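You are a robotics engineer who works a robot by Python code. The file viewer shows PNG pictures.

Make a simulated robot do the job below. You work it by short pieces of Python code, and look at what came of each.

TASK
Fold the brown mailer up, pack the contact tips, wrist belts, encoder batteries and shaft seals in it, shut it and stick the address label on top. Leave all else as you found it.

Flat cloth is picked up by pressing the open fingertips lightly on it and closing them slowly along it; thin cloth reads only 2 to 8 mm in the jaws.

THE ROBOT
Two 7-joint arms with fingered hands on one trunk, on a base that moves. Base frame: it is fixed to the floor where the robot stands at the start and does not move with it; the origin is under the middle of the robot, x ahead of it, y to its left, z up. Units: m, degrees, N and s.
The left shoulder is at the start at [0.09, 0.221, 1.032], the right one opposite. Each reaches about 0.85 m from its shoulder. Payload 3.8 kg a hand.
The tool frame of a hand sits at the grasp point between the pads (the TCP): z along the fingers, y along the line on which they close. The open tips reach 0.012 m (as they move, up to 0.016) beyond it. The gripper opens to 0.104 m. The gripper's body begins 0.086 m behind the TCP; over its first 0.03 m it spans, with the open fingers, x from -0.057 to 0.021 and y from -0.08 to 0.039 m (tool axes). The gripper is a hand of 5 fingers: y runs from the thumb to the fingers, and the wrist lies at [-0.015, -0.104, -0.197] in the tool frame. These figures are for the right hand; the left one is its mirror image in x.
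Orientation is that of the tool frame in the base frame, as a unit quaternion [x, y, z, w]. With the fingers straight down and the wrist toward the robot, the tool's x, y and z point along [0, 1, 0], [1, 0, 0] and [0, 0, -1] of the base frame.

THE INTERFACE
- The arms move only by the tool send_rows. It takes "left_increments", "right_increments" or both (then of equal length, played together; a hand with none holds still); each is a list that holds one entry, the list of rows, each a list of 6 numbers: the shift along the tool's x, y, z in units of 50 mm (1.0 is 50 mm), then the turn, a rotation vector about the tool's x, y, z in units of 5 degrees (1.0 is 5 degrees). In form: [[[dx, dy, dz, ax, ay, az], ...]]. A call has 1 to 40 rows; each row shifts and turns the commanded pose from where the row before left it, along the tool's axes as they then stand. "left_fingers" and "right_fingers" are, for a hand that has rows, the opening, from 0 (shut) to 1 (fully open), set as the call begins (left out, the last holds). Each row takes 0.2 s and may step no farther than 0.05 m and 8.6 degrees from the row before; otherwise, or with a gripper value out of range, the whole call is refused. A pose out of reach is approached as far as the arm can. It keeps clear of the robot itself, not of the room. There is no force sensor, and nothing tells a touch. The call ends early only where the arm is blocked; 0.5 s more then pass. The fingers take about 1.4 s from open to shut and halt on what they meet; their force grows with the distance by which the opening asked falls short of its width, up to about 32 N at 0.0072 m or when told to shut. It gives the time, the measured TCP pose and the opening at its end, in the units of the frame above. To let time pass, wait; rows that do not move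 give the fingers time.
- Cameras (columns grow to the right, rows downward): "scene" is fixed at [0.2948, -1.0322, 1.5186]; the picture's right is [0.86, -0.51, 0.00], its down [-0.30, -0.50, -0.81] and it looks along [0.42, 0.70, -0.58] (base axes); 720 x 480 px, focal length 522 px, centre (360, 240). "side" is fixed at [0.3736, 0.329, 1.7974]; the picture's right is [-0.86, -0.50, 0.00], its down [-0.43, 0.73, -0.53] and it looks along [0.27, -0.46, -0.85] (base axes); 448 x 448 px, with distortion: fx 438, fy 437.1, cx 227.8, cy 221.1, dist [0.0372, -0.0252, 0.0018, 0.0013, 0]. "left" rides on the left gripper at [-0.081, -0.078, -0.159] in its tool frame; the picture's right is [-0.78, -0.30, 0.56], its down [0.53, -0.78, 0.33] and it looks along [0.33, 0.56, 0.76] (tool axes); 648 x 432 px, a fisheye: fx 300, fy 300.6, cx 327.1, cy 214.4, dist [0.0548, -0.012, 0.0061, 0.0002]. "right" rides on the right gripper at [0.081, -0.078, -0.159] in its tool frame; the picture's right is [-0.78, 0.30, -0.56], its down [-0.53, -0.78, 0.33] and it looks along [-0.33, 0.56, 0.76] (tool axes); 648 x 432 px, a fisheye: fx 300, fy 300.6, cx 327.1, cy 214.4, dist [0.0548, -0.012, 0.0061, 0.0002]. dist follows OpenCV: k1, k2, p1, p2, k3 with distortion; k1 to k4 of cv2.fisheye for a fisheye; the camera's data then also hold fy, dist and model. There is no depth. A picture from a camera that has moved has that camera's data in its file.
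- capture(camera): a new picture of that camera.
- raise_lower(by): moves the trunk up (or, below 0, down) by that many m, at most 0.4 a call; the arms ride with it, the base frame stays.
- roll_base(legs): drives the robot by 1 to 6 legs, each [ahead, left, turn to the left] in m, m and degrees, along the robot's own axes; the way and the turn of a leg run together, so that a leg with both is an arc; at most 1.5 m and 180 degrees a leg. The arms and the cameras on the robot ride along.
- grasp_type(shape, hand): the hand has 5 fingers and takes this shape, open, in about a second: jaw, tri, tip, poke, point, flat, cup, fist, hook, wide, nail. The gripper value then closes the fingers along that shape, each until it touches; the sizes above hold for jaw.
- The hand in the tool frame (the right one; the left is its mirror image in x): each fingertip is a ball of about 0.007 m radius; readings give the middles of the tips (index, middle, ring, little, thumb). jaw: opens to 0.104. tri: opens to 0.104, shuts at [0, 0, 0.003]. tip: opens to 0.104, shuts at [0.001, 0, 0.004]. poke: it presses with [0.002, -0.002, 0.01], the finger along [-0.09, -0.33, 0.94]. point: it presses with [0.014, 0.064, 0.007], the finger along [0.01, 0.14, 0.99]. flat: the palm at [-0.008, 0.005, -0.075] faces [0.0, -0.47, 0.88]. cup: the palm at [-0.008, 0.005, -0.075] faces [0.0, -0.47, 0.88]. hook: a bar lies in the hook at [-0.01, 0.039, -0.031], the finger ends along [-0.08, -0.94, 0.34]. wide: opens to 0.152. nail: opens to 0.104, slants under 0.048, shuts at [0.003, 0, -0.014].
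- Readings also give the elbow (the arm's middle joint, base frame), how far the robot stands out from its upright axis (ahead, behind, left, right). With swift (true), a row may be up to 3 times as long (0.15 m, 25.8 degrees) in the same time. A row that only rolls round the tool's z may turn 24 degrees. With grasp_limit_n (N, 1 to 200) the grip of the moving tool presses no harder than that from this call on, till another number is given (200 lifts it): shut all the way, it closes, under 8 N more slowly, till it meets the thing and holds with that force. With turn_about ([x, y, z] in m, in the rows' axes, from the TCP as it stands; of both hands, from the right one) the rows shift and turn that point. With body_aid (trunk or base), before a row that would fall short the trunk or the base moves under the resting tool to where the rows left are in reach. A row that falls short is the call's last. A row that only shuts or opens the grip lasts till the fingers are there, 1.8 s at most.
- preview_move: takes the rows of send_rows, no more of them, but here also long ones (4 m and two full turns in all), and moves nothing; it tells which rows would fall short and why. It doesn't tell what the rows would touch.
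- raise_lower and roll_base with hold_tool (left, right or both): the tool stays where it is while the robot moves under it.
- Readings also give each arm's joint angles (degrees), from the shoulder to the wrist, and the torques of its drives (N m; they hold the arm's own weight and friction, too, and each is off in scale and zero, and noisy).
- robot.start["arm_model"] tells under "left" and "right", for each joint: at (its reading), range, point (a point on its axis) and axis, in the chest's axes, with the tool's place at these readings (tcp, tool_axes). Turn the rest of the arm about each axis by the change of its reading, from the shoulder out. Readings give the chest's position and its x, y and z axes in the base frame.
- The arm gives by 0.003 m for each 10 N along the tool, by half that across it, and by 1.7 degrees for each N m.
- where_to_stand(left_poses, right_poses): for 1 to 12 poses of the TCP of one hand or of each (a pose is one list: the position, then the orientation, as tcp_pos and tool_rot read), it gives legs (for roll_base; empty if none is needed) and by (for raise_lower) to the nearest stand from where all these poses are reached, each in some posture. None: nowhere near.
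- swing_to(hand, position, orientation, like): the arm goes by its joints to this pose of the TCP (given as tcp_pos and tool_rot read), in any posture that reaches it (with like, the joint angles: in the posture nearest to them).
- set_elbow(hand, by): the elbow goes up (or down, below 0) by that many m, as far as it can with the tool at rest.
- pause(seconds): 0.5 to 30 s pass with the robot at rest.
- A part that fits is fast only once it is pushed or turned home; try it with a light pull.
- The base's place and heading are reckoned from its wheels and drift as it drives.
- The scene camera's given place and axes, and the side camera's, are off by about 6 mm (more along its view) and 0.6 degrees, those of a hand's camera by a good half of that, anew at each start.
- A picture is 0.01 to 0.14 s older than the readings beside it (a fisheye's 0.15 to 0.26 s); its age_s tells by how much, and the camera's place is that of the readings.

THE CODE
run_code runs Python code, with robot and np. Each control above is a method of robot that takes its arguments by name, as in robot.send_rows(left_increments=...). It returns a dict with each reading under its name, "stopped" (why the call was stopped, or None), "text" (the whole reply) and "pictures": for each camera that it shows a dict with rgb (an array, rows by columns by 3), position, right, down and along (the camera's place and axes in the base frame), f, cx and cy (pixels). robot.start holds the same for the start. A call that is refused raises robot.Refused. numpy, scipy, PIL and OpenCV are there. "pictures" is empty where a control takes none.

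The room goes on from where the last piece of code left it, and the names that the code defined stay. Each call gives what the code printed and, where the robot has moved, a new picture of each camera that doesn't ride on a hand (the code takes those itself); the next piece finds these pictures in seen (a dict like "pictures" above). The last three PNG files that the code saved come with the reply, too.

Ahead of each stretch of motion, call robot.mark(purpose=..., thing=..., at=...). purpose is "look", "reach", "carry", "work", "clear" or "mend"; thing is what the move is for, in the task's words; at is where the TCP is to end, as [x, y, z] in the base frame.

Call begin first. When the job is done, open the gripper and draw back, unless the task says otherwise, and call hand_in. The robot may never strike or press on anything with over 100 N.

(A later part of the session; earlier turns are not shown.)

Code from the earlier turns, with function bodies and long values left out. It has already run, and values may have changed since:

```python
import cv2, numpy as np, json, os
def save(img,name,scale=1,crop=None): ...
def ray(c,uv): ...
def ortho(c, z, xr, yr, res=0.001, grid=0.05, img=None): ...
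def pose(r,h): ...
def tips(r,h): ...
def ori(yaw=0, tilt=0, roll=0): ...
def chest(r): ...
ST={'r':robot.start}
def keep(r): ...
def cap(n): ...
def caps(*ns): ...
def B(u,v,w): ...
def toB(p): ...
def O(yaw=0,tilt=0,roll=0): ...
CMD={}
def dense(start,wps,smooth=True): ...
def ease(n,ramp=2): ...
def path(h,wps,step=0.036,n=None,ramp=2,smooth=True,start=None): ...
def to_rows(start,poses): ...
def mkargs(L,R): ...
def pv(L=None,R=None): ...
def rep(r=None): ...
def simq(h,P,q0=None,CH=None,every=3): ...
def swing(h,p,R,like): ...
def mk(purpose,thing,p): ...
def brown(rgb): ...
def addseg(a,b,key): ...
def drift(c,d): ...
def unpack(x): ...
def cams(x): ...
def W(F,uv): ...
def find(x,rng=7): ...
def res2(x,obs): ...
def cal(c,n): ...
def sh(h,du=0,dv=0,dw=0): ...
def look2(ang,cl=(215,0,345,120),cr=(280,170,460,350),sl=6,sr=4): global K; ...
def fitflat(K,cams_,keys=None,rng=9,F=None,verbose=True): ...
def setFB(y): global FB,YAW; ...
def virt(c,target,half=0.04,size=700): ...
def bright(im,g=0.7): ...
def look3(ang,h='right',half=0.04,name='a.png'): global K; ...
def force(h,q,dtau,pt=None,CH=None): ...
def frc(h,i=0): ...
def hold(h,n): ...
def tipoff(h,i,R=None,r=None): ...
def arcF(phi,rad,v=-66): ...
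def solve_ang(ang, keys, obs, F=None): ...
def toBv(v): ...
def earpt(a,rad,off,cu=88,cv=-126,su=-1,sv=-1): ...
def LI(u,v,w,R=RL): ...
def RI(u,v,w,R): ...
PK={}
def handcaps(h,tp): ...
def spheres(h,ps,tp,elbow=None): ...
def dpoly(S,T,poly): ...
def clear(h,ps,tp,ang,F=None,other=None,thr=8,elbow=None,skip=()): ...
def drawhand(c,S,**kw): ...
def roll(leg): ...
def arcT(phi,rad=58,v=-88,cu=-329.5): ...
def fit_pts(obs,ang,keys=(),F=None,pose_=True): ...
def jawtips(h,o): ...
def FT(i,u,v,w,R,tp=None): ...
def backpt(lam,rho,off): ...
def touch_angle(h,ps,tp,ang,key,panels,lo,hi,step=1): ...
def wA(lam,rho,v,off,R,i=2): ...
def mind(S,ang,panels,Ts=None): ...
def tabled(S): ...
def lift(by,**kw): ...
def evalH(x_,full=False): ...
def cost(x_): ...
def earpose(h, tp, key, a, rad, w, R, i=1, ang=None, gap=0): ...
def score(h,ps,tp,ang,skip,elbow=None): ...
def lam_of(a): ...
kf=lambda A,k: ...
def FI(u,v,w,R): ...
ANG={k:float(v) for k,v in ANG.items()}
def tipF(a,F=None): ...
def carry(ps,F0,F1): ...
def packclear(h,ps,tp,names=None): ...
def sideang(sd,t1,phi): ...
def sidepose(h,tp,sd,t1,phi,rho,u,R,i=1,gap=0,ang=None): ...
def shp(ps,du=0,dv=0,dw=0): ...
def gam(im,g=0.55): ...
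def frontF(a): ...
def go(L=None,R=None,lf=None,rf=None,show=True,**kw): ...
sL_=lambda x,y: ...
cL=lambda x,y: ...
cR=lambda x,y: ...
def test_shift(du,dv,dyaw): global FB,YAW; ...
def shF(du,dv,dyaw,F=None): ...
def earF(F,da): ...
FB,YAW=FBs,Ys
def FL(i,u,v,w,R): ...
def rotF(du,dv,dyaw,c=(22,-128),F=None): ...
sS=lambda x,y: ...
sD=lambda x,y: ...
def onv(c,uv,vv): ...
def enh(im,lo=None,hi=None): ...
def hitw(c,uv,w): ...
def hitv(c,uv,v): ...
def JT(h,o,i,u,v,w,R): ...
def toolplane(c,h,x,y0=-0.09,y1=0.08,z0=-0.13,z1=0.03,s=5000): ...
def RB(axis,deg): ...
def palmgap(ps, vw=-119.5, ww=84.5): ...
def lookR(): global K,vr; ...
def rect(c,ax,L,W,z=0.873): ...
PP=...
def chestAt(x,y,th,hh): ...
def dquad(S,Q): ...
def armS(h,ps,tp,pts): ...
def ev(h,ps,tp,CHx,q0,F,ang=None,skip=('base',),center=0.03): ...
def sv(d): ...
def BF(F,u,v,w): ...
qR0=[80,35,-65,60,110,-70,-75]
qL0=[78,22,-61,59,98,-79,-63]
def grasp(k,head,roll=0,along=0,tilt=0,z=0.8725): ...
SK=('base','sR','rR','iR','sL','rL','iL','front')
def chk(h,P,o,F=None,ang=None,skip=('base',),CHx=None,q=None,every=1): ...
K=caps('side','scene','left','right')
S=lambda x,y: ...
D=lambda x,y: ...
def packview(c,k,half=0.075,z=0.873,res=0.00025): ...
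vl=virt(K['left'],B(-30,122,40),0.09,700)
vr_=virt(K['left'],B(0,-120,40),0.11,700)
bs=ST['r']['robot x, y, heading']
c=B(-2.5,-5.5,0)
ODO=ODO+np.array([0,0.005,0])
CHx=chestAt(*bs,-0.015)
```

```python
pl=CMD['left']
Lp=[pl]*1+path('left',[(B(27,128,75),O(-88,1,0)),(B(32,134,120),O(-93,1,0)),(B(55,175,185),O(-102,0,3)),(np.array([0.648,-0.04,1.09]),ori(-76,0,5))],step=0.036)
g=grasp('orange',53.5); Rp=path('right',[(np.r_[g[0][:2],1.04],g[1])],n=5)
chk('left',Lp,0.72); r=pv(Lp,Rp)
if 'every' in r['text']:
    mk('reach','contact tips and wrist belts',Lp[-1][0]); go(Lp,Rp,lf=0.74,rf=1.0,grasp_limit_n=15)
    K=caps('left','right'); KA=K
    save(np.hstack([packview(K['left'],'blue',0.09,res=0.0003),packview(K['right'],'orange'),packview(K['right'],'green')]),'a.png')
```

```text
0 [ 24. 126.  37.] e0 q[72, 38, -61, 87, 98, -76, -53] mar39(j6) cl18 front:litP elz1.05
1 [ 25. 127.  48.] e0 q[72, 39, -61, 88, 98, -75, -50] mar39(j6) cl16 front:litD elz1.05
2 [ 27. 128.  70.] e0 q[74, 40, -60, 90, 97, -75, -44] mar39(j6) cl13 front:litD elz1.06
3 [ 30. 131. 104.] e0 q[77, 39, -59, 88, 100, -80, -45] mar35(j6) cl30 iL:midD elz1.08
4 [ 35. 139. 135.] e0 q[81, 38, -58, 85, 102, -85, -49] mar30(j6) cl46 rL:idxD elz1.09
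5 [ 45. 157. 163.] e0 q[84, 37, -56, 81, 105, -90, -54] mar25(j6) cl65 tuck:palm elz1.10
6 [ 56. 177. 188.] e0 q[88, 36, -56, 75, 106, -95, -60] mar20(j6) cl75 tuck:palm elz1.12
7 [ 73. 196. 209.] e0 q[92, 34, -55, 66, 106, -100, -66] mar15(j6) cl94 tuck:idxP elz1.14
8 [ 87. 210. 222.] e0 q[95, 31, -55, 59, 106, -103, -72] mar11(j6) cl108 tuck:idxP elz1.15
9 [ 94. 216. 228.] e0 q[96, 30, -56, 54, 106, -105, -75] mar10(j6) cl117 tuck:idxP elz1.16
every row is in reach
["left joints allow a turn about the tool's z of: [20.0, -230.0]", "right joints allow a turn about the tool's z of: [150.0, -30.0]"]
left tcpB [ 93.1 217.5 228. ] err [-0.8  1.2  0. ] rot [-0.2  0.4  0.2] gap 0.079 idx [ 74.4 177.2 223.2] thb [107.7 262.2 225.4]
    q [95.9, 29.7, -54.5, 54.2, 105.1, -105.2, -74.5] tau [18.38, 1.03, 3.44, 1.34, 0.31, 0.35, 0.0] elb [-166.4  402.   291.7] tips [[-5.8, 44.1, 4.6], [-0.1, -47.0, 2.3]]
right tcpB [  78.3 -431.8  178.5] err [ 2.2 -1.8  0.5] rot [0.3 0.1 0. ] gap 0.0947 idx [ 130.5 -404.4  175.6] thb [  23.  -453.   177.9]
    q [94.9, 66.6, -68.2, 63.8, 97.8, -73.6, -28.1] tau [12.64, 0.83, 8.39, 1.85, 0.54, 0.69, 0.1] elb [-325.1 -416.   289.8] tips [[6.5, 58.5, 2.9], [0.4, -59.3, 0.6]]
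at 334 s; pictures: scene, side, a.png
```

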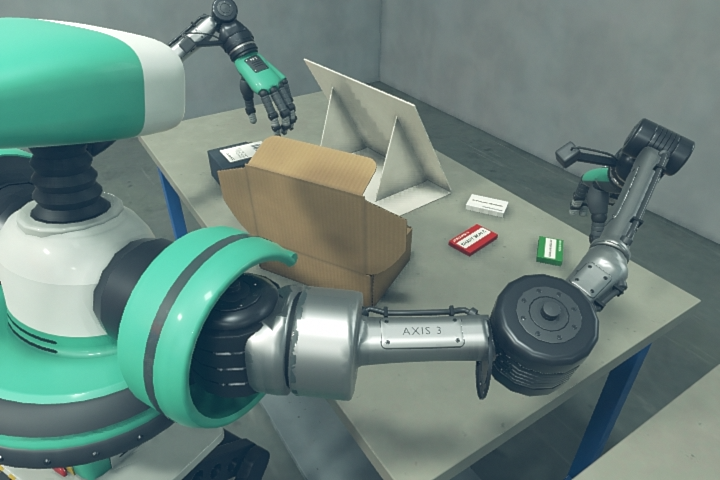

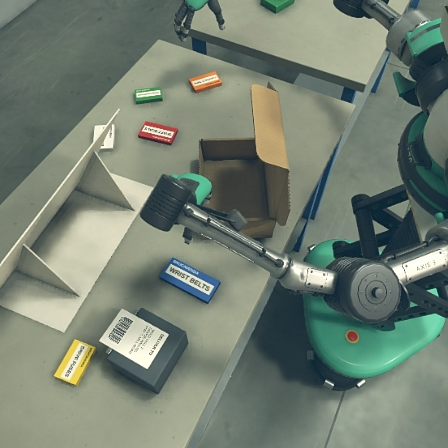

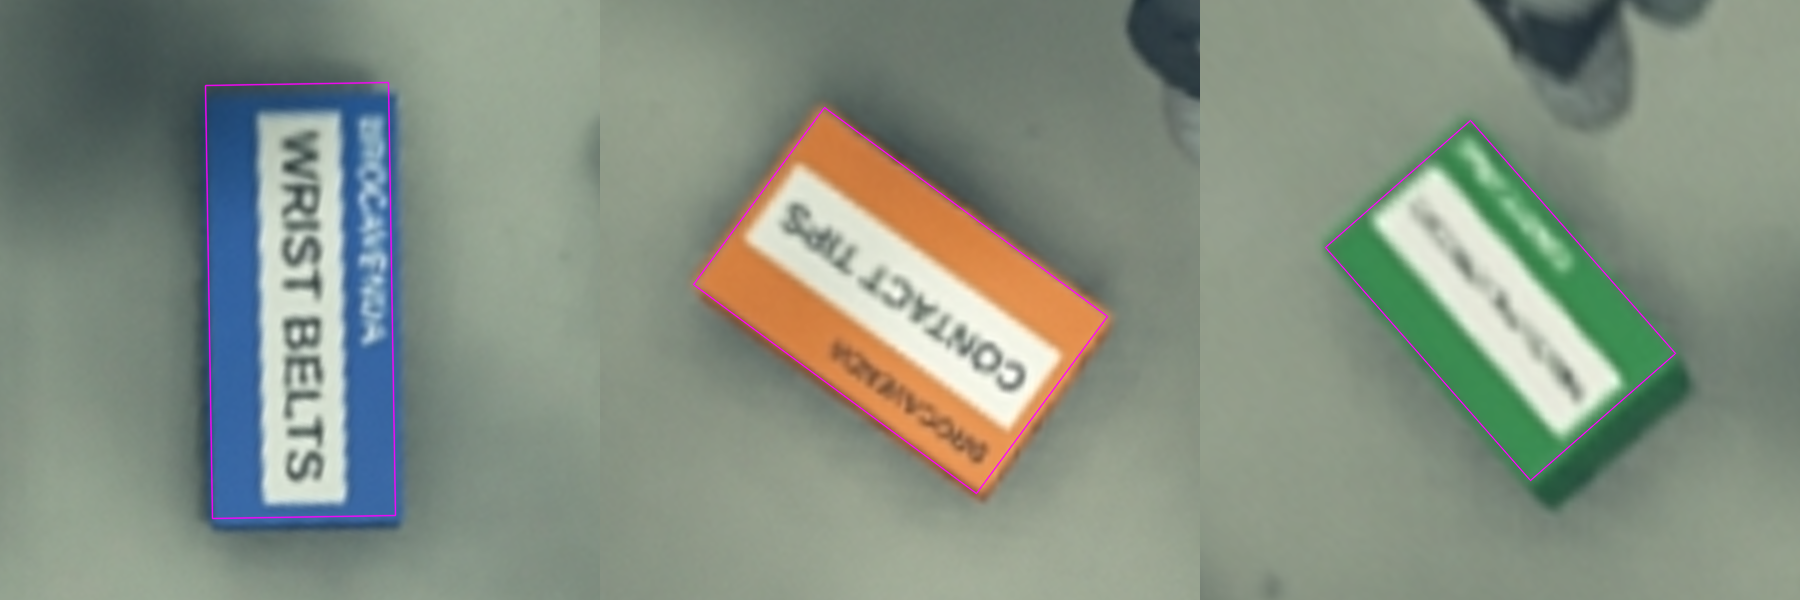

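```python
PP['blue']=((0.654,-0.003),0.8,130,55); PK['blue']=rect(*PP['blue'])
mk('reach','contact tips and wrist belts',CMD['right'][0]+[0,0,-0.115]); r=lift(-0.115); CH=chest(ST['r'])
K=caps('left','right'); KB=K
save(np.hstack([packview(K['left'],'blue',0.09,res=0.0003),packview(K['right'],'orange'),packview(K['right'],'green')]),'a.png')
save(np.hstack([K['left']['rgb'],K['right']['rgb']]),'b.png')
```

```text
left moved [   0.1   -1.2 -111.1]
right moved [  -1.1   -1.1 -113.1]
[0.2775, -0.4516, 1.0252] [0.8264, 0.4726, -0.306] [-0.11, 0.346]
left tcpB [ 92.6 216.5 116.9] err [-1.3  0.1  3.9] rot [ 0.  -0.1  0.5] gap 0.079 idx [ 74.  176.1 111.8] thb [106.9 261.2 114.6]
    q [93.4, 28.5, -30.8, 71.4, 93.7, -115.2, -62.2] tau [17.4, 0.53, 2.67, 1.89, 0.28, 0.45, -0.05] elb [-120.5  400.   111.6] tips [[-5.8, 44.1, 4.6], [-0.1, -47.0, 2.3]]
right tcpB [  76.8 -432.1   65.4] err [ 0.6 -2.2  2.4] rot [ 0.2 -0.1  0. ] gap 0.0947 idx [ 129.  -404.8   62.7] thb [  21.4 -453.3   64.6]
    q [74.7, 66.3, -22.8, 76.4, 82.7, -87.1, -23.7] tau [10.79, 6.65, 7.35, 3.42, 0.4, 0.89, 0.07] elb [-295.5 -424.3  105.8] tips [[6.5, 58.5, 2.9], [0.4, -59.3, 0.6]]
at 336 s; pictures: scene, side, a.png, b.png
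```

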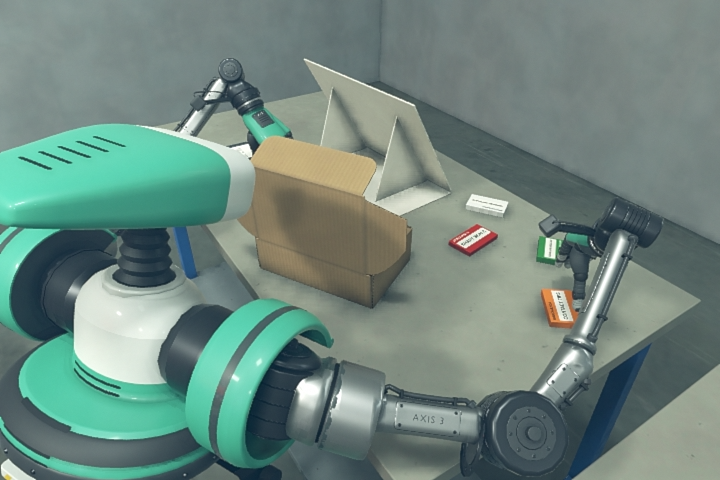

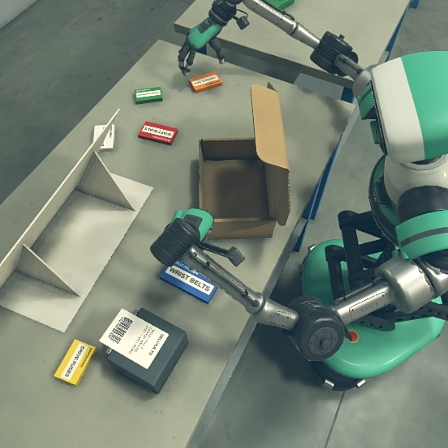

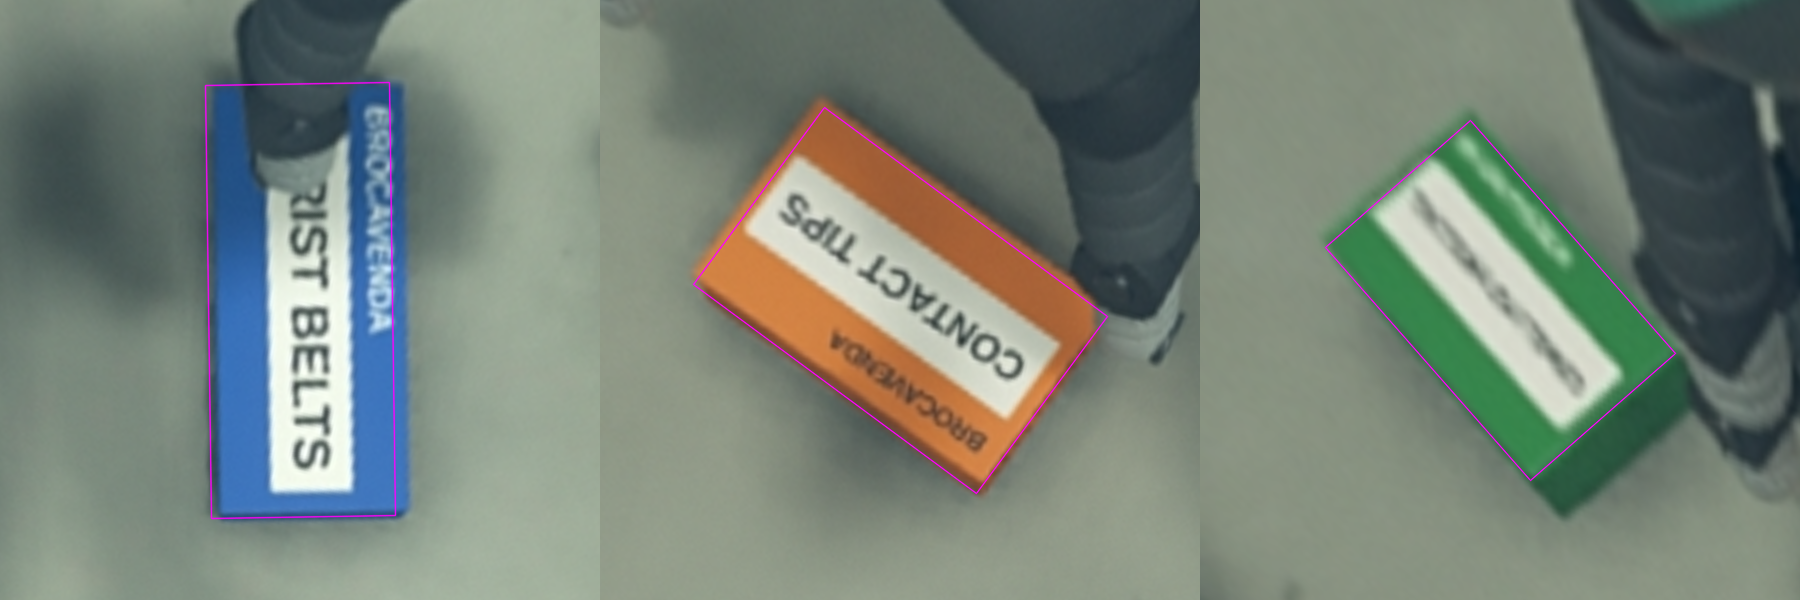

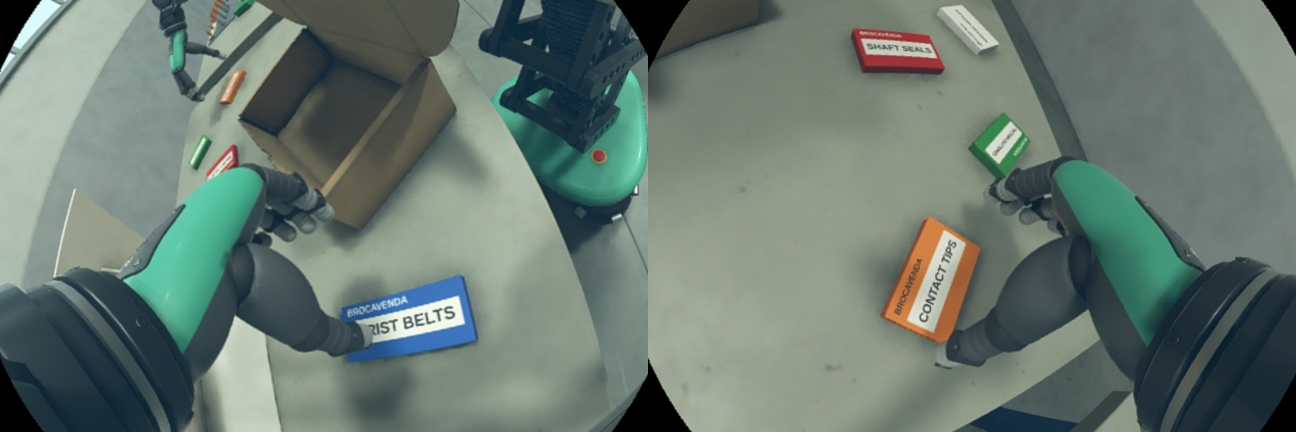

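```python
PP['blue']=((0.6535,-0.0045),0.8,130,55); PK['blue']=rect(*PP['blue'])
gR=grasp('orange',53.5,z=0.874); gR=(gR[0]+[-0.001,0.001,0],gR[1])
gL=grasp('blue',-84,0,16,z=0.873)
Rp=path('right',[gR],n=7); Lp=path('left',[(gL[0]+[-0.001,-0.002,0.045],ori(-82,0,1)),gL],n=7)
chk('right',Rp,1.0,every=3); chk('left',Lp,0.74,every=2); r=pv(Lp,Rp)
```

```text
0 [  76. -430.   60.] e0 q[74, 66, -23, 77, 83, -86, -23] mar28(j6) cl178 wR:cam elz0.96
3 [  76. -429.   32.] e0 q[68, 68, -22, 79, 84, -82, -24] mar32(j6) cl177 wR:cam elz0.96
6 [  76. -429.   12.] e0 q[64, 69, -22, 80, 85, -79, -24] mar35(j6) cl176 wR:cam elz0.95
0 [100. 219. 107.] e0 q[95, 29, -35, 68, 95, -114, -66] mar1(j6) cl40 sL:midD elz0.98
2 [123. 231.  77.] e0 q[98, 27, -41, 56, 95, -114, -76] mar1(j6) cl46 sL:midP elz0.99
4 [131. 235.  35.] e0 q[97, 26, -45, 51, 95, -113, -83] mar1(j6) cl43 sL:midP elz0.98
6 [131. 235.  11.] e0 q[95, 26, -46, 50, 94, -112, -86] mar2(j6) cl43 sL:midP elz0.97
every row is in reach
at 338 s; pictures: scene, side
```

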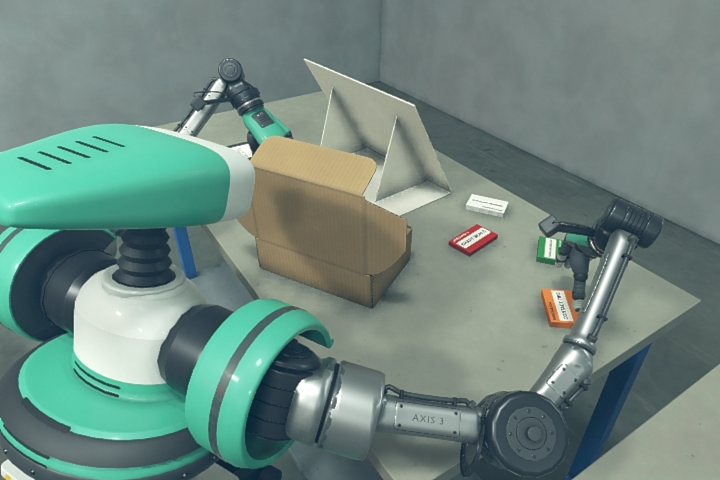

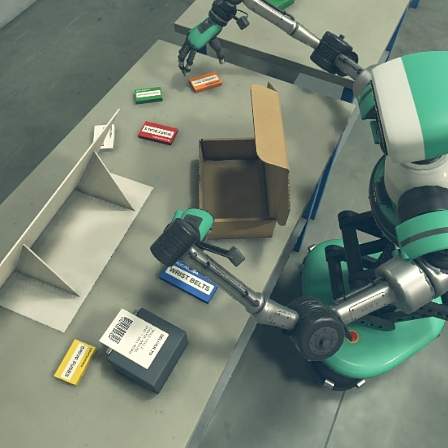

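```python
mk('reach','contact tips and wrist belts',gR[0]); keep(robot.set_elbow(hand='right',by=0.07)); print(ST['r']['right_elbow'],ST['r']['right_joint angles'])
r=pv(Lp,Rp)
if 'every' in r['text']:
    go(Lp,Rp)
    K=caps('left','right')
    save(np.hstack([enh(virt(K['left'],gL[0],0.09,700)['rgb'],10,200),enh(virt(K['right'],gR[0],0.09,700)['rgb'],10,200)]),'a.png')
    print(tips(ST['r'],'left'),tips(ST['r'],'right'))
```

```text
[0.6416, -0.8174, 1.0308] [113.7, 76.8, -78.7, 76.4, 102.6, -72.9, -24.3]
every row is in reach
["left joints allow a turn about the tool's z of: [20.0, -250.0]", "right joints allow a turn about the tool's z of: [170.0, -60.0]"]
left tcpB [129.2 235.4  10.5] err [-1.9  0.3 -0.5] rot [0.1 0.4 0.4] gap 0.0795 idx [104.8 198.3   6. ] thb [149.5 277.8   8.1]
    q [96.7, 29.4, -52.1, 53.0, 100.8, -109.5, -84.2] tau [19.06, 1.98, 3.38, 2.63, 0.5, 0.06, 0.02] elb [-121.2  394.9  115.3] tips [[-5.8, 44.1, 4.6], [-0.1, -47.0, 2.3]]
right tcpB [  78.  -430.4   11. ] err [ 2.2 -1.8 -1. ] rot [0.2 0.1 0. ] gap 0.0947 idx [ 130.2 -403.     8.2] thb [  22.6 -451.6   10.4]
    q [108.1, 79.1, -80.5, 79.4, 103.9, -65.7, -25.6] tau [10.21, -0.03, 9.46, 1.07, 0.45, 0.73, 0.14] elb [-334.7 -442.3  156.5] tips [[6.5, 58.5, 2.9], [0.4, -59.3, 0.6]]
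[[ 0.6668 -0.0495  0.868 ]
 [ 0.6836 -0.0483  0.8683]
 [ 0.7008 -0.0482  0.8721]
 [ 0.7149 -0.0435  0.8865]
 [ 0.6623  0.0417  0.8701]] [[ 1.0087 -0.5448  0.8702]
 [ 1.0228 -0.5545  0.8693]
 [ 1.0363 -0.5649  0.8729]
 [ 1.0478 -0.5763  0.8913]
 [ 0.9436 -0.6431  0.8724]]
at 343 s; pictures: scene, side, a.png
```

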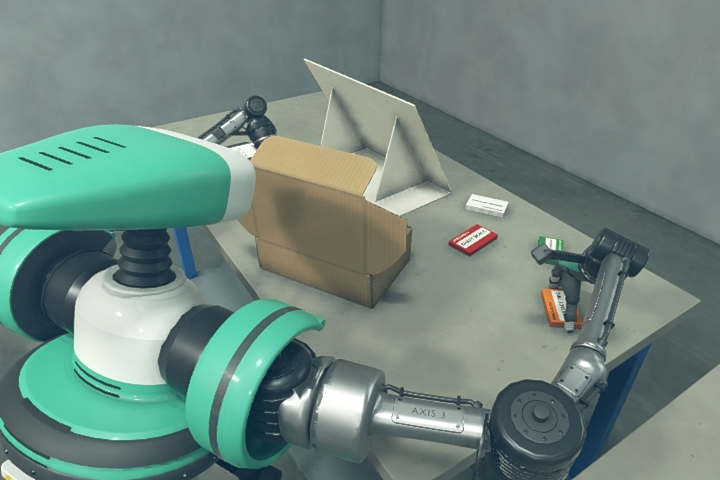

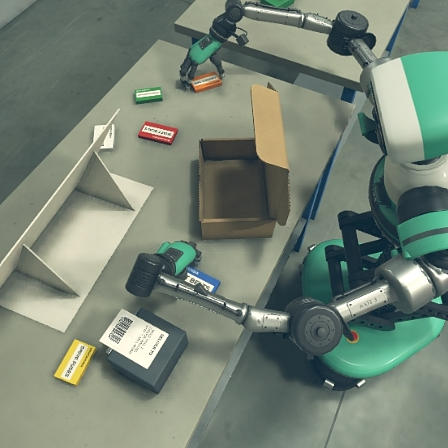

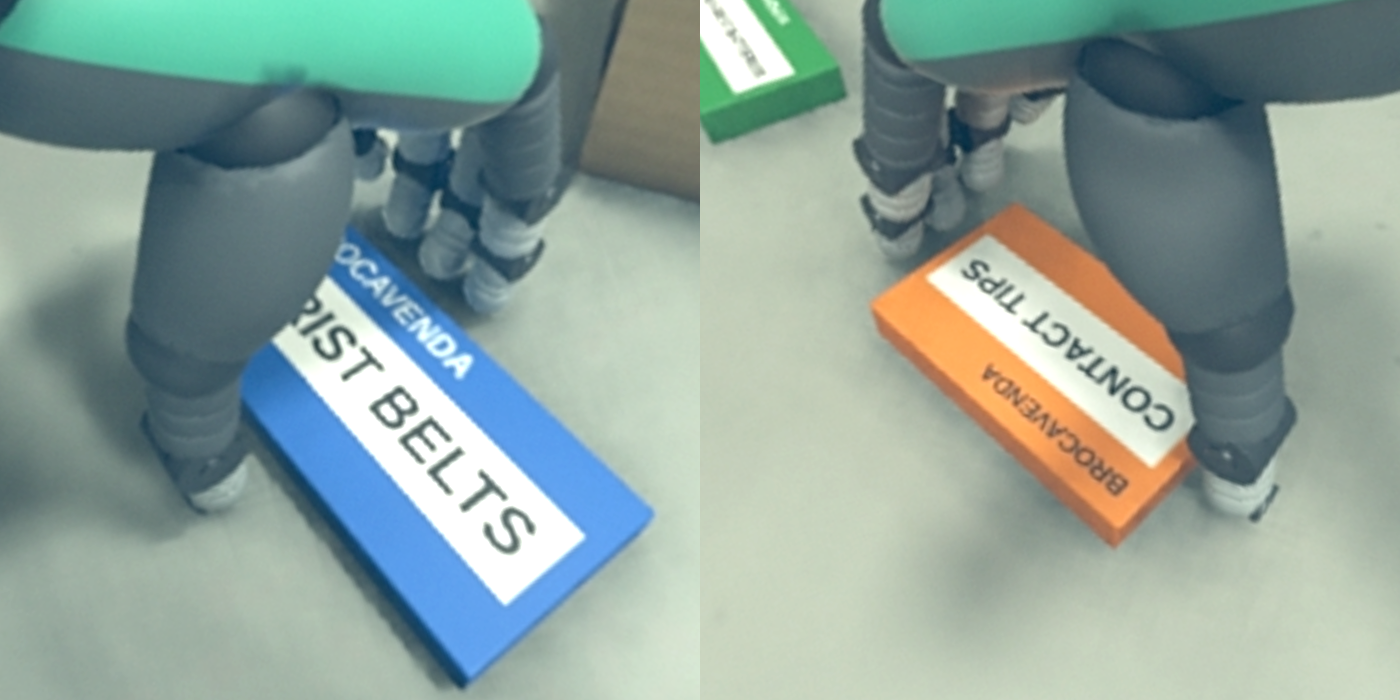

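```python
mk('reach','contact tips and wrist belts',gR[0]); go([CMD['left']],[CMD['right']],lf=0,rf=0,grasp_limit_n=15)
K=caps('left','right')
save(np.hstack([enh(virt(K['left'],gL[0],0.09,700)['rgb'],10,200),enh(virt(K['right'],gR[0],0.09,700)['rgb'],10,200)]),'a.png')
print(tips(ST['r'],'left'),tips(ST['r'],'right'))
save(np.hstack([packview(K['left'],'blue',0.09,z=0.875,res=0.0003),packview(K['right'],'orange',z=0.875),packview(K['right'],'green',z=0.875)]),'b.png')
```

```text
["left joints allow a turn about the tool's z of: [20.0, -250.0]", "right joints allow a turn about the tool's z of: [170.0, -60.0]"]
left tcpB [127.7 235.7  10.8] err [-3.4  0.6 -0.2] rot [0.2 0.3 0.5] gap 0.0579 idx [108.2 208.6   6.5] thb [145.3 272.4   8.3]
    q [96.6, 29.4, -52.1, 53.4, 100.8, -109.4, -84.0] tau [18.44, 1.44, 3.55, 1.55, 0.35, 0.01, -0.08] elb [-121.2  399.3  115.9] tips [[-5.8, 32.8, 4.3], [0.0, -40.7, 2.5]]
right tcpB [  77.8 -430.4   11. ] err [ 1.9 -1.8 -1. ] rot [0.3 0.1 0. ] gap 0.0858 idx [ 121.6 -407.3    7.6] thb [  31.1 -448.4    7.7]
    q [108.1, 79.0, -80.5, 79.4, 103.8, -65.8, -25.5] tau [10.59, -0.25, 9.68, 1.25, 0.54, 0.91, 0.15] elb [-334.7 -442.3  156.5] tips [[5.5, 49.2, 3.4], [0.2, -50.1, 3.3]]
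[[ 0.6642 -0.0388  0.8685]
 [ 0.681  -0.0371  0.8687]
 [ 0.6974 -0.0372  0.8728]
 [ 0.7107 -0.0264  0.8842]
 [ 0.6617  0.0348  0.8703]] [[ 1.0038 -0.553   0.8696]
 [ 1.0175 -0.5618  0.8691]
 [ 1.0306 -0.5721  0.8732]
 [ 1.0397 -0.5857  0.8851]
 [ 0.949  -0.636   0.8697]]
at 345 s; pictures: scene, side, a.png, b.png
```

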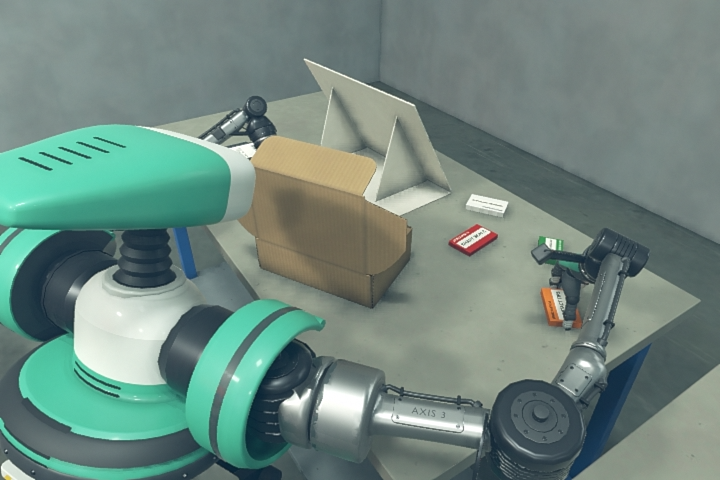

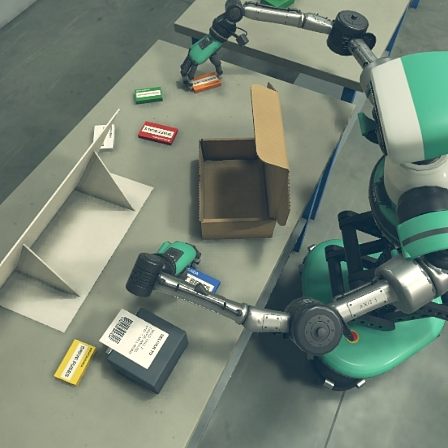

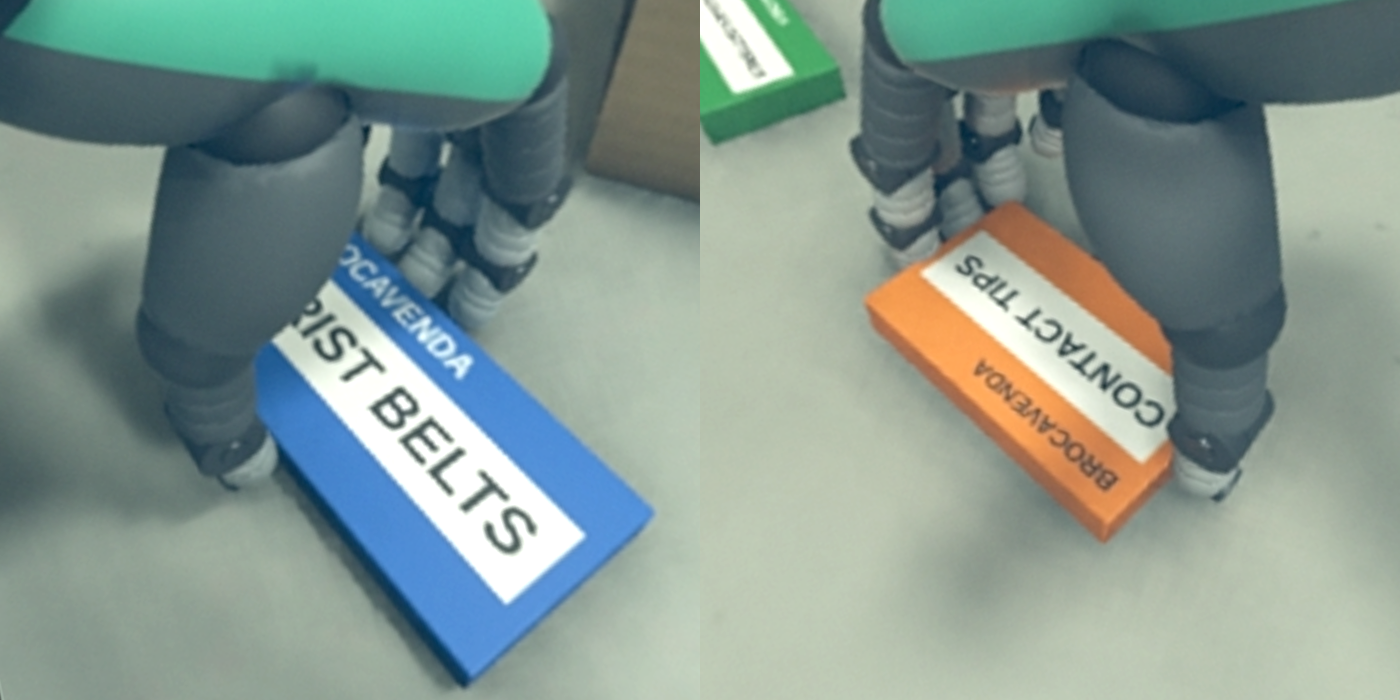

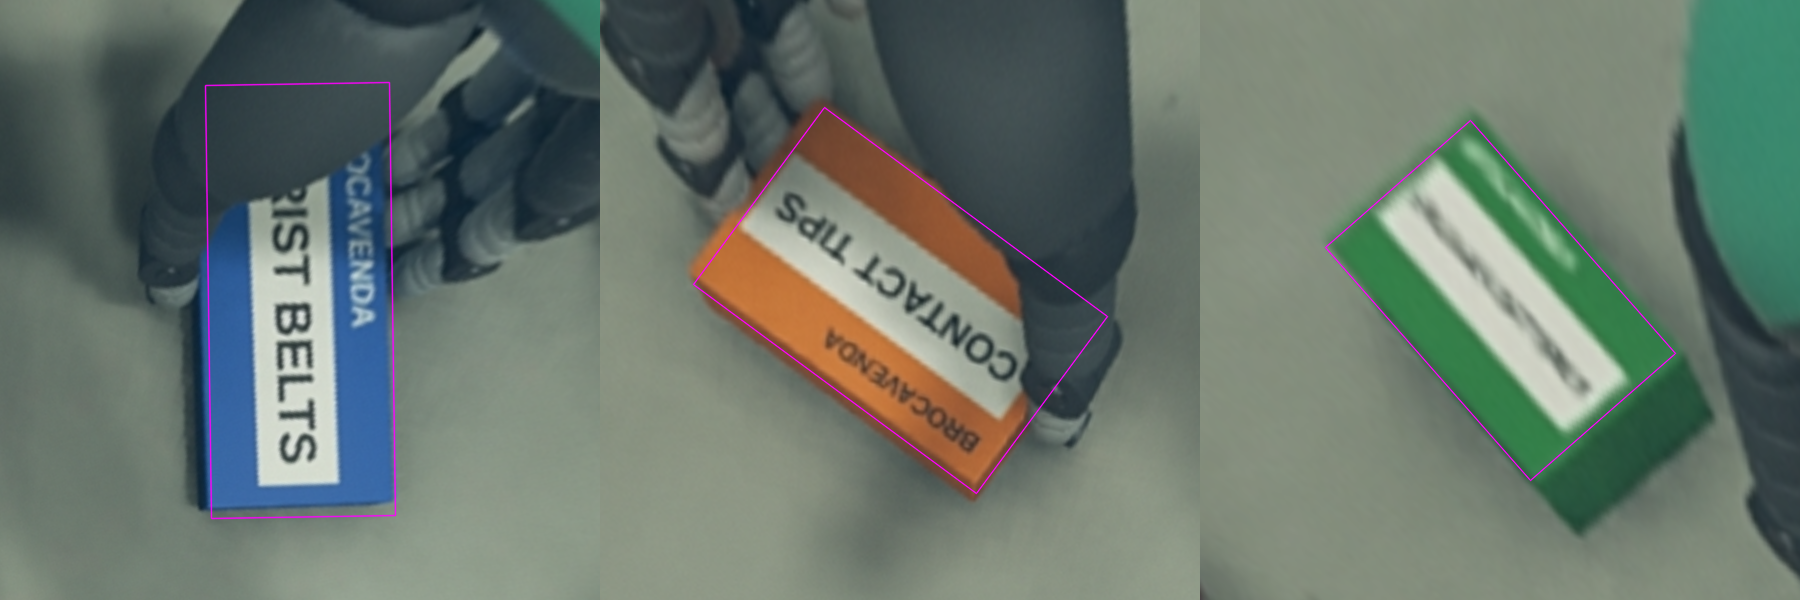

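```python
Lp=[CMD['left']]+path('left',[(gL[0]+[0,-0.003,0.035],gL[1])],n=4); Rp=[CMD['right']]+path('right',[(gR[0]+[-0.004,0.002,0.035],gR[1])],n=4)
mk('carry','contact tips and wrist belts',Rp[-1][0]); go(Lp,Rp)
K=caps('left','right')
save(np.hstack([enh(virt(K['left'],CMD['left'][0],0.09,700)['rgb'],10,200),enh(virt(K['right'],CMD['right'][0],0.09,700)['rgb'],10,200)]),'a.png')
```

```text
["left joints allow a turn about the tool's z of: [10.0, -240.0]", "right joints allow a turn about the tool's z of: [170.0, -60.0]"]
left tcpB [127.7 233.1  46.6] err [-1.8  0.5  0.6] rot [0.2 0.3 0.5] gap 0.0497 idx [109.8 209.3  42.7] thb [142.4 266.7  43.1]
    q [100.1, 27.4, -51.4, 50.1, 100.7, -112.1, -83.0] tau [19.89, 0.99, 3.33, 1.9, 0.52, -0.11, 0.02] elb [-115.6  386.9  137.3] tips [[-5.8, 29.2, 3.9], [-1.3, -36.7, 3.5]]
right tcpB [  75.5 -426.5   46.4] err [ 1.9 -1.8 -0.6] rot [0.3 0.1 0. ] gap 0.0858 idx [ 119.3 -403.5   43. ] thb [  28.7 -444.6   43.1]
    q [110.7, 78.2, -78.8, 79.2, 102.7, -70.0, -23.7] tau [11.47, 0.22, 10.19, 1.46, 0.5, 0.81, 0.16] elb [-334.  -442.6  165.1] tips [[5.5, 49.2, 3.4], [0.2, -50.1, 3.3]]
at 346 s; pictures: scene, side, a.png
```

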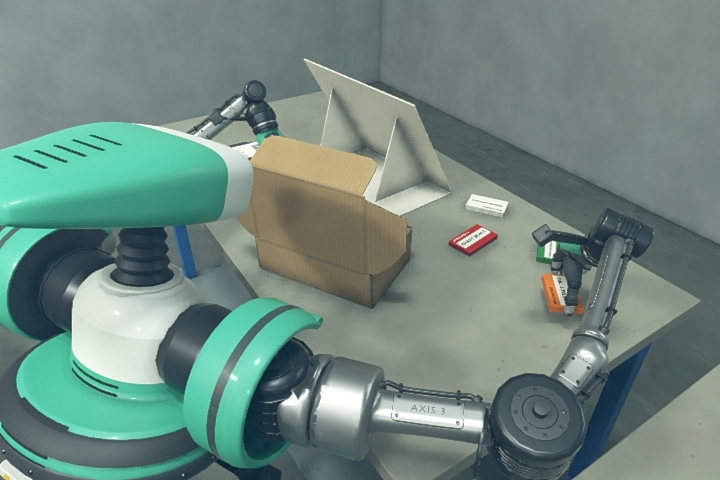

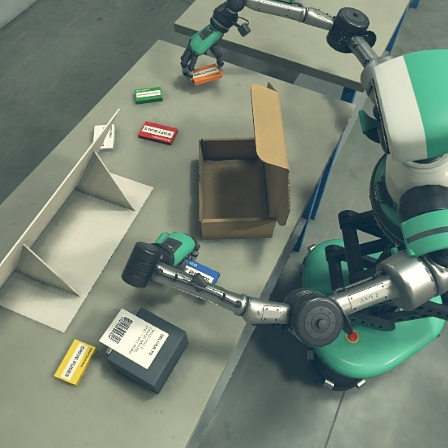

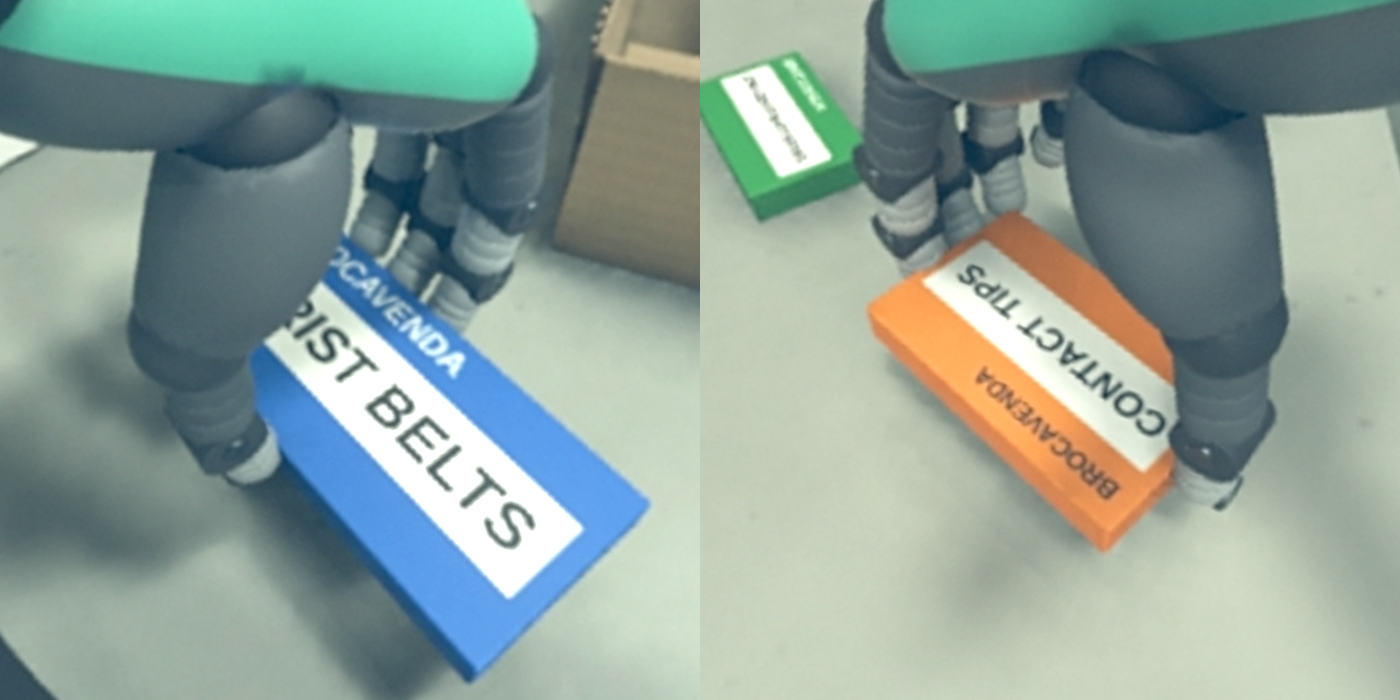

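```python
def intool(h,c,uv,zt):
    p,R=pose(ST['r'],h); d=R.T@np.ravel(ray(c,uv)); o=R.T@(c['position']-p); return ((o+d*(zt-o[2])/d[2])*1000).round(1)
vl=virt(K['left'],CMD['left'][0],0.09,700); vr=virt(K['right'],CMD['right'][0],0.09,700)
print([intool('left',vl,uv,-0.002) for uv in[(650,502),(472,670),(345,237)]])
print([intool('right',vr,uv,-0.002) for uv in[(168,303),(405,530),(315,210)]])
Rp=path('right',[(B(72,-340,92),O(40)),(B(62,-215,112),O(75)),(B(42,-110,110),O(98)),(B(27,-52,104),O(101)),(B(25,-47,70),O(101))],step=0.036)
Lp=path('left',[(B(100,225,95),O(-110)),(B(62,195,112),O(-102))],n=8)
chk('right',Rp,0.83,skip=('base',)); chk('left',Lp,0.5,every=3); r=pv(Lp,Rp)
```

```text
[array([-75.3,  18.2,  -2. ]), array([-71.4, -37. ,  -2. ]), array([29.6, 24.2, -2. ])]
[array([26.9, 43.1, -2. ]), array([ 28.4, -44.6,  -2. ]), array([-25.2,  41.5,  -2. ])]
0 [  74. -414.   54.] e0 q[112, 78, -78, 80, 103, -72, -24] mar43(j6) cl166 wR:cam elz1.03
1 [  73. -392.   67.] e0 q[113, 76, -77, 81, 104, -74, -26] mar40(j6) cl154 wR:cam elz1.03
2 [  73. -362.   84.] e0 q[114, 74, -76, 82, 106, -77, -28] mar37(j6) cl140 wR:cam elz1.03
3 [  72. -334.   94.] e0 q[115, 71, -76, 82, 109, -80, -31] mar35(j6) cl129 wR:cam elz1.03
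4 [  70. -309.  100.] e0 q[115, 69, -75, 82, 111, -82, -35] mar33(j6) cl121 wR:cam elz1.04
5 [  69. -285.  105.] e0 q[115, 66, -74, 81, 114, -84, -39] mar31(j6) cl104 sR:idxD elz1.04
6 [  67. -263.  109.] e0 q[115, 64, -74, 81, 116, -86, -42] mar29(j6) cl80 sR:idxD elz1.04
7 [  65. -239.  111.] e0 q[115, 61, -74, 80, 118, -88, -46] mar27(j6) cl57 sR:idxD elz1.04
8 [  62. -213.  112.] e0 q[115, 58, -73, 80, 119, -90, -49] mar25(j6) cl34 sR:idxD elz1.04
9 [  57. -184.  112.] e0 q[115, 55, -73, 81, 121, -91, -52] mar24(j6) cl17 rR:midD elz1.04
10 [  51. -153.  111.] e0 q[114, 51, -73, 81, 122, -92, -54] mar23(j6) cl22 rR:midD elz1.04
11 [  44. -121.  110.] e0 q[114, 47, -73, 81, 124, -93, -56] mar22(j6) cl28 front:rngD elz1.05
12 [ 36. -83. 109.] e0 q[114, 44, -73, 83, 124, -91, -55] mar23(j6) cl14 rR:thb elz1.05
13 [ 27. -52. 104.] e0 q[114, 41, -73, 86, 124, -89, -52] mar25(j6) cl18 rR:thb elz1.05
14 [ 25. -48.  85.] e0 q[112, 42, -74, 88, 123, -87, -53] mar28(j6) cl14 iR:thb elz1.04
15 [ 25. -47.  70.] e0 q[110, 43, -75, 89, 122, -85, -53] mar29(j6) cl14 iR:thb elz1.03
0 [127. 233.  53.] e0 q[101, 27, -51, 50, 101, -113, -82] mar2(j6) cl46 sL:midP elz1.00
3 [102. 226.  93.] e0 q[101, 32, -48, 62, 104, -112, -69] mar3(j6) cl49 sL:midD elz1.00
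6 [ 67. 200. 111.] e0 q[98, 36, -46, 77, 107, -106, -53] mar8(j6) cl32 sL:rngD elz0.99
7 [ 62. 195. 112.] e0 q[97, 37, -45, 79, 107, -105, -51] mar9(j6) cl30 rL:rngD elz0.99
every row is in reach
at 346 s; pictures: scene, side
```

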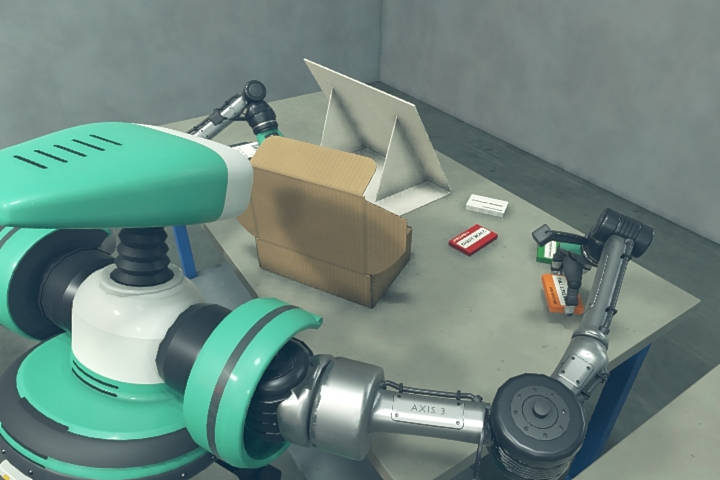

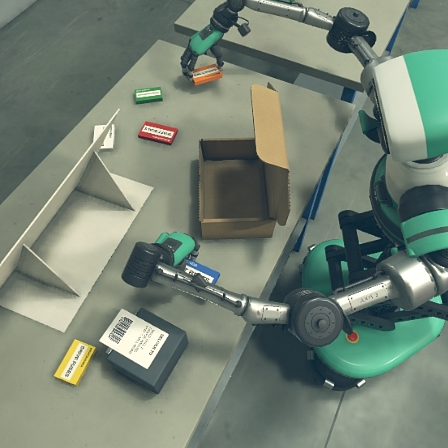

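```python
Rp=path('right',[(B(72,-340,92),O(40)),(B(62,-215,112),O(75)),(B(42,-110,112),O(98)),(B(27,-50,106),O(101)),(B(25,-46,70),O(101)),(B(25,-46,15),O(101))],step=0.036,ramp=3)
r=pv(Lp,Rp)
if 'every' in r['text']:
    mk('carry','contact tips',Rp[-1][0]); go(Lp,Rp)
    K=caps('left','right')
    save(np.hstack([enh(virt(K['left'],B(10,-30,20),0.15,700)['rgb'],10,200),enh(virt(K['right'],CMD['right'][0],0.11,700)['rgb'],10,200)]),'a.png')
    print([toB(t) for t in tips(ST['r'],'right')])
```

```text
every row is in reach
["left joints allow a turn about the tool's z of: [50.0, -230.0]", "right joints allow a turn about the tool's z of: [240.0, -120.0]"]
left tcpB [ 60.4 196.3 112.9] err [-1.6  1.3  0.9] rot [-0.4  0.4 -0. ] gap 0.0495 idx [ 48.6 168.9 109.3] thb [ 68.2 234.  109.3]
    q [100.8, 39.6, -51.1, 80.1, 111.3, -102.1, -51.0] tau [16.65, 1.1, 5.15, 0.72, 0.32, 0.4, -0.05] elb [-145.4  441.8  140. ] tips [[-5.8, 29.2, 3.9], [-0.2, -38.5, 3.2]]
right tcpB [ 25.  -47.9  19.6] err [-0.  -1.9  4.6] rot [ 0.4  0.2 -0. ] gap 0.0858 idx [10.2 -0.6 16.6] thb [ 34.8 -98.   16.9]
    q [107.8, 45.4, -79.5, 92.3, 121.4, -79.3, -56.6] tau [14.56, 0.1, 9.99, 0.62, 0.92, 0.53, 0.12] elb [-192.  -351.7  156.1] tips [[5.5, 49.2, 3.4], [-0.1, -51.1, 2.3]]
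[array([10.2, -0.6, 16.6]), array([26. ,  3.5, 16.1]), array([42.4,  6.1, 20.3]), array([58.5,  3.5, 32.2]), array([ 34.8, -98. ,  16.9])]
at 350 s; pictures: scene, side, a.png
```

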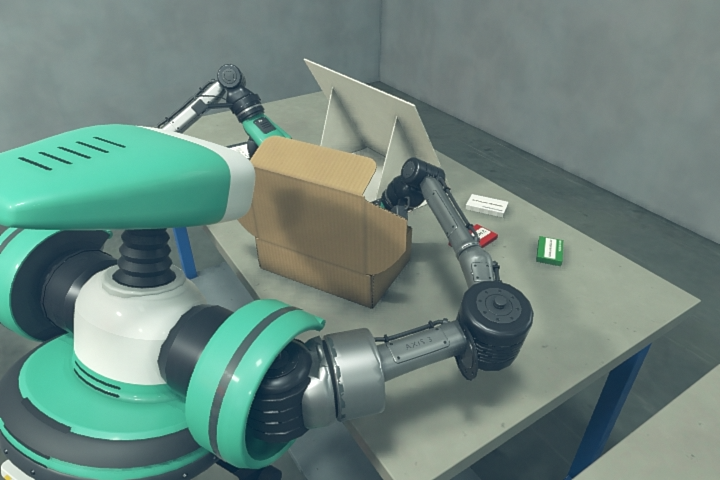

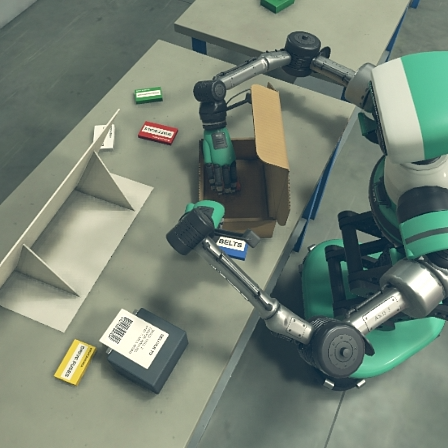

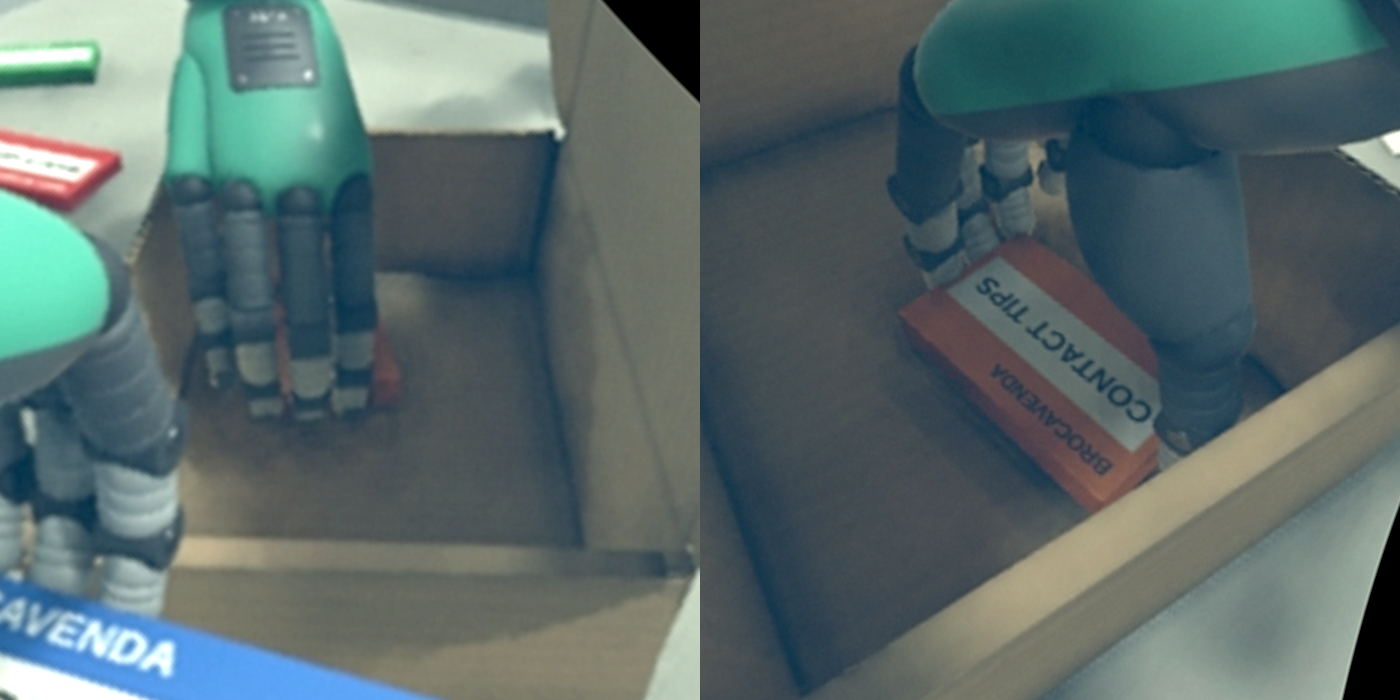

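```python
rr=robot.capture(camera='right'); print(rr.keys()); print(rr['text'][:900])
c=rr['pictures']['right']; p,R=pose(ST['r'],'right'); print((R.T@(np.array(c['position'])-p)*1000).round(1))
K=caps('right','scene')
save(np.hstack([gam(K['right']['rgb'],0.7),cv2.resize(K['scene']['rgb'][150:330,330:510],(432,432),interpolation=cv2.INTER_CUBIC)]),'a.png',scale=1.6)
```

```text
dict_keys(['stopped', 'text', 'taken', 'pictures'])
taken
[  81.1  -78.5 -157.5]
at 350 s; pictures: a.png
```

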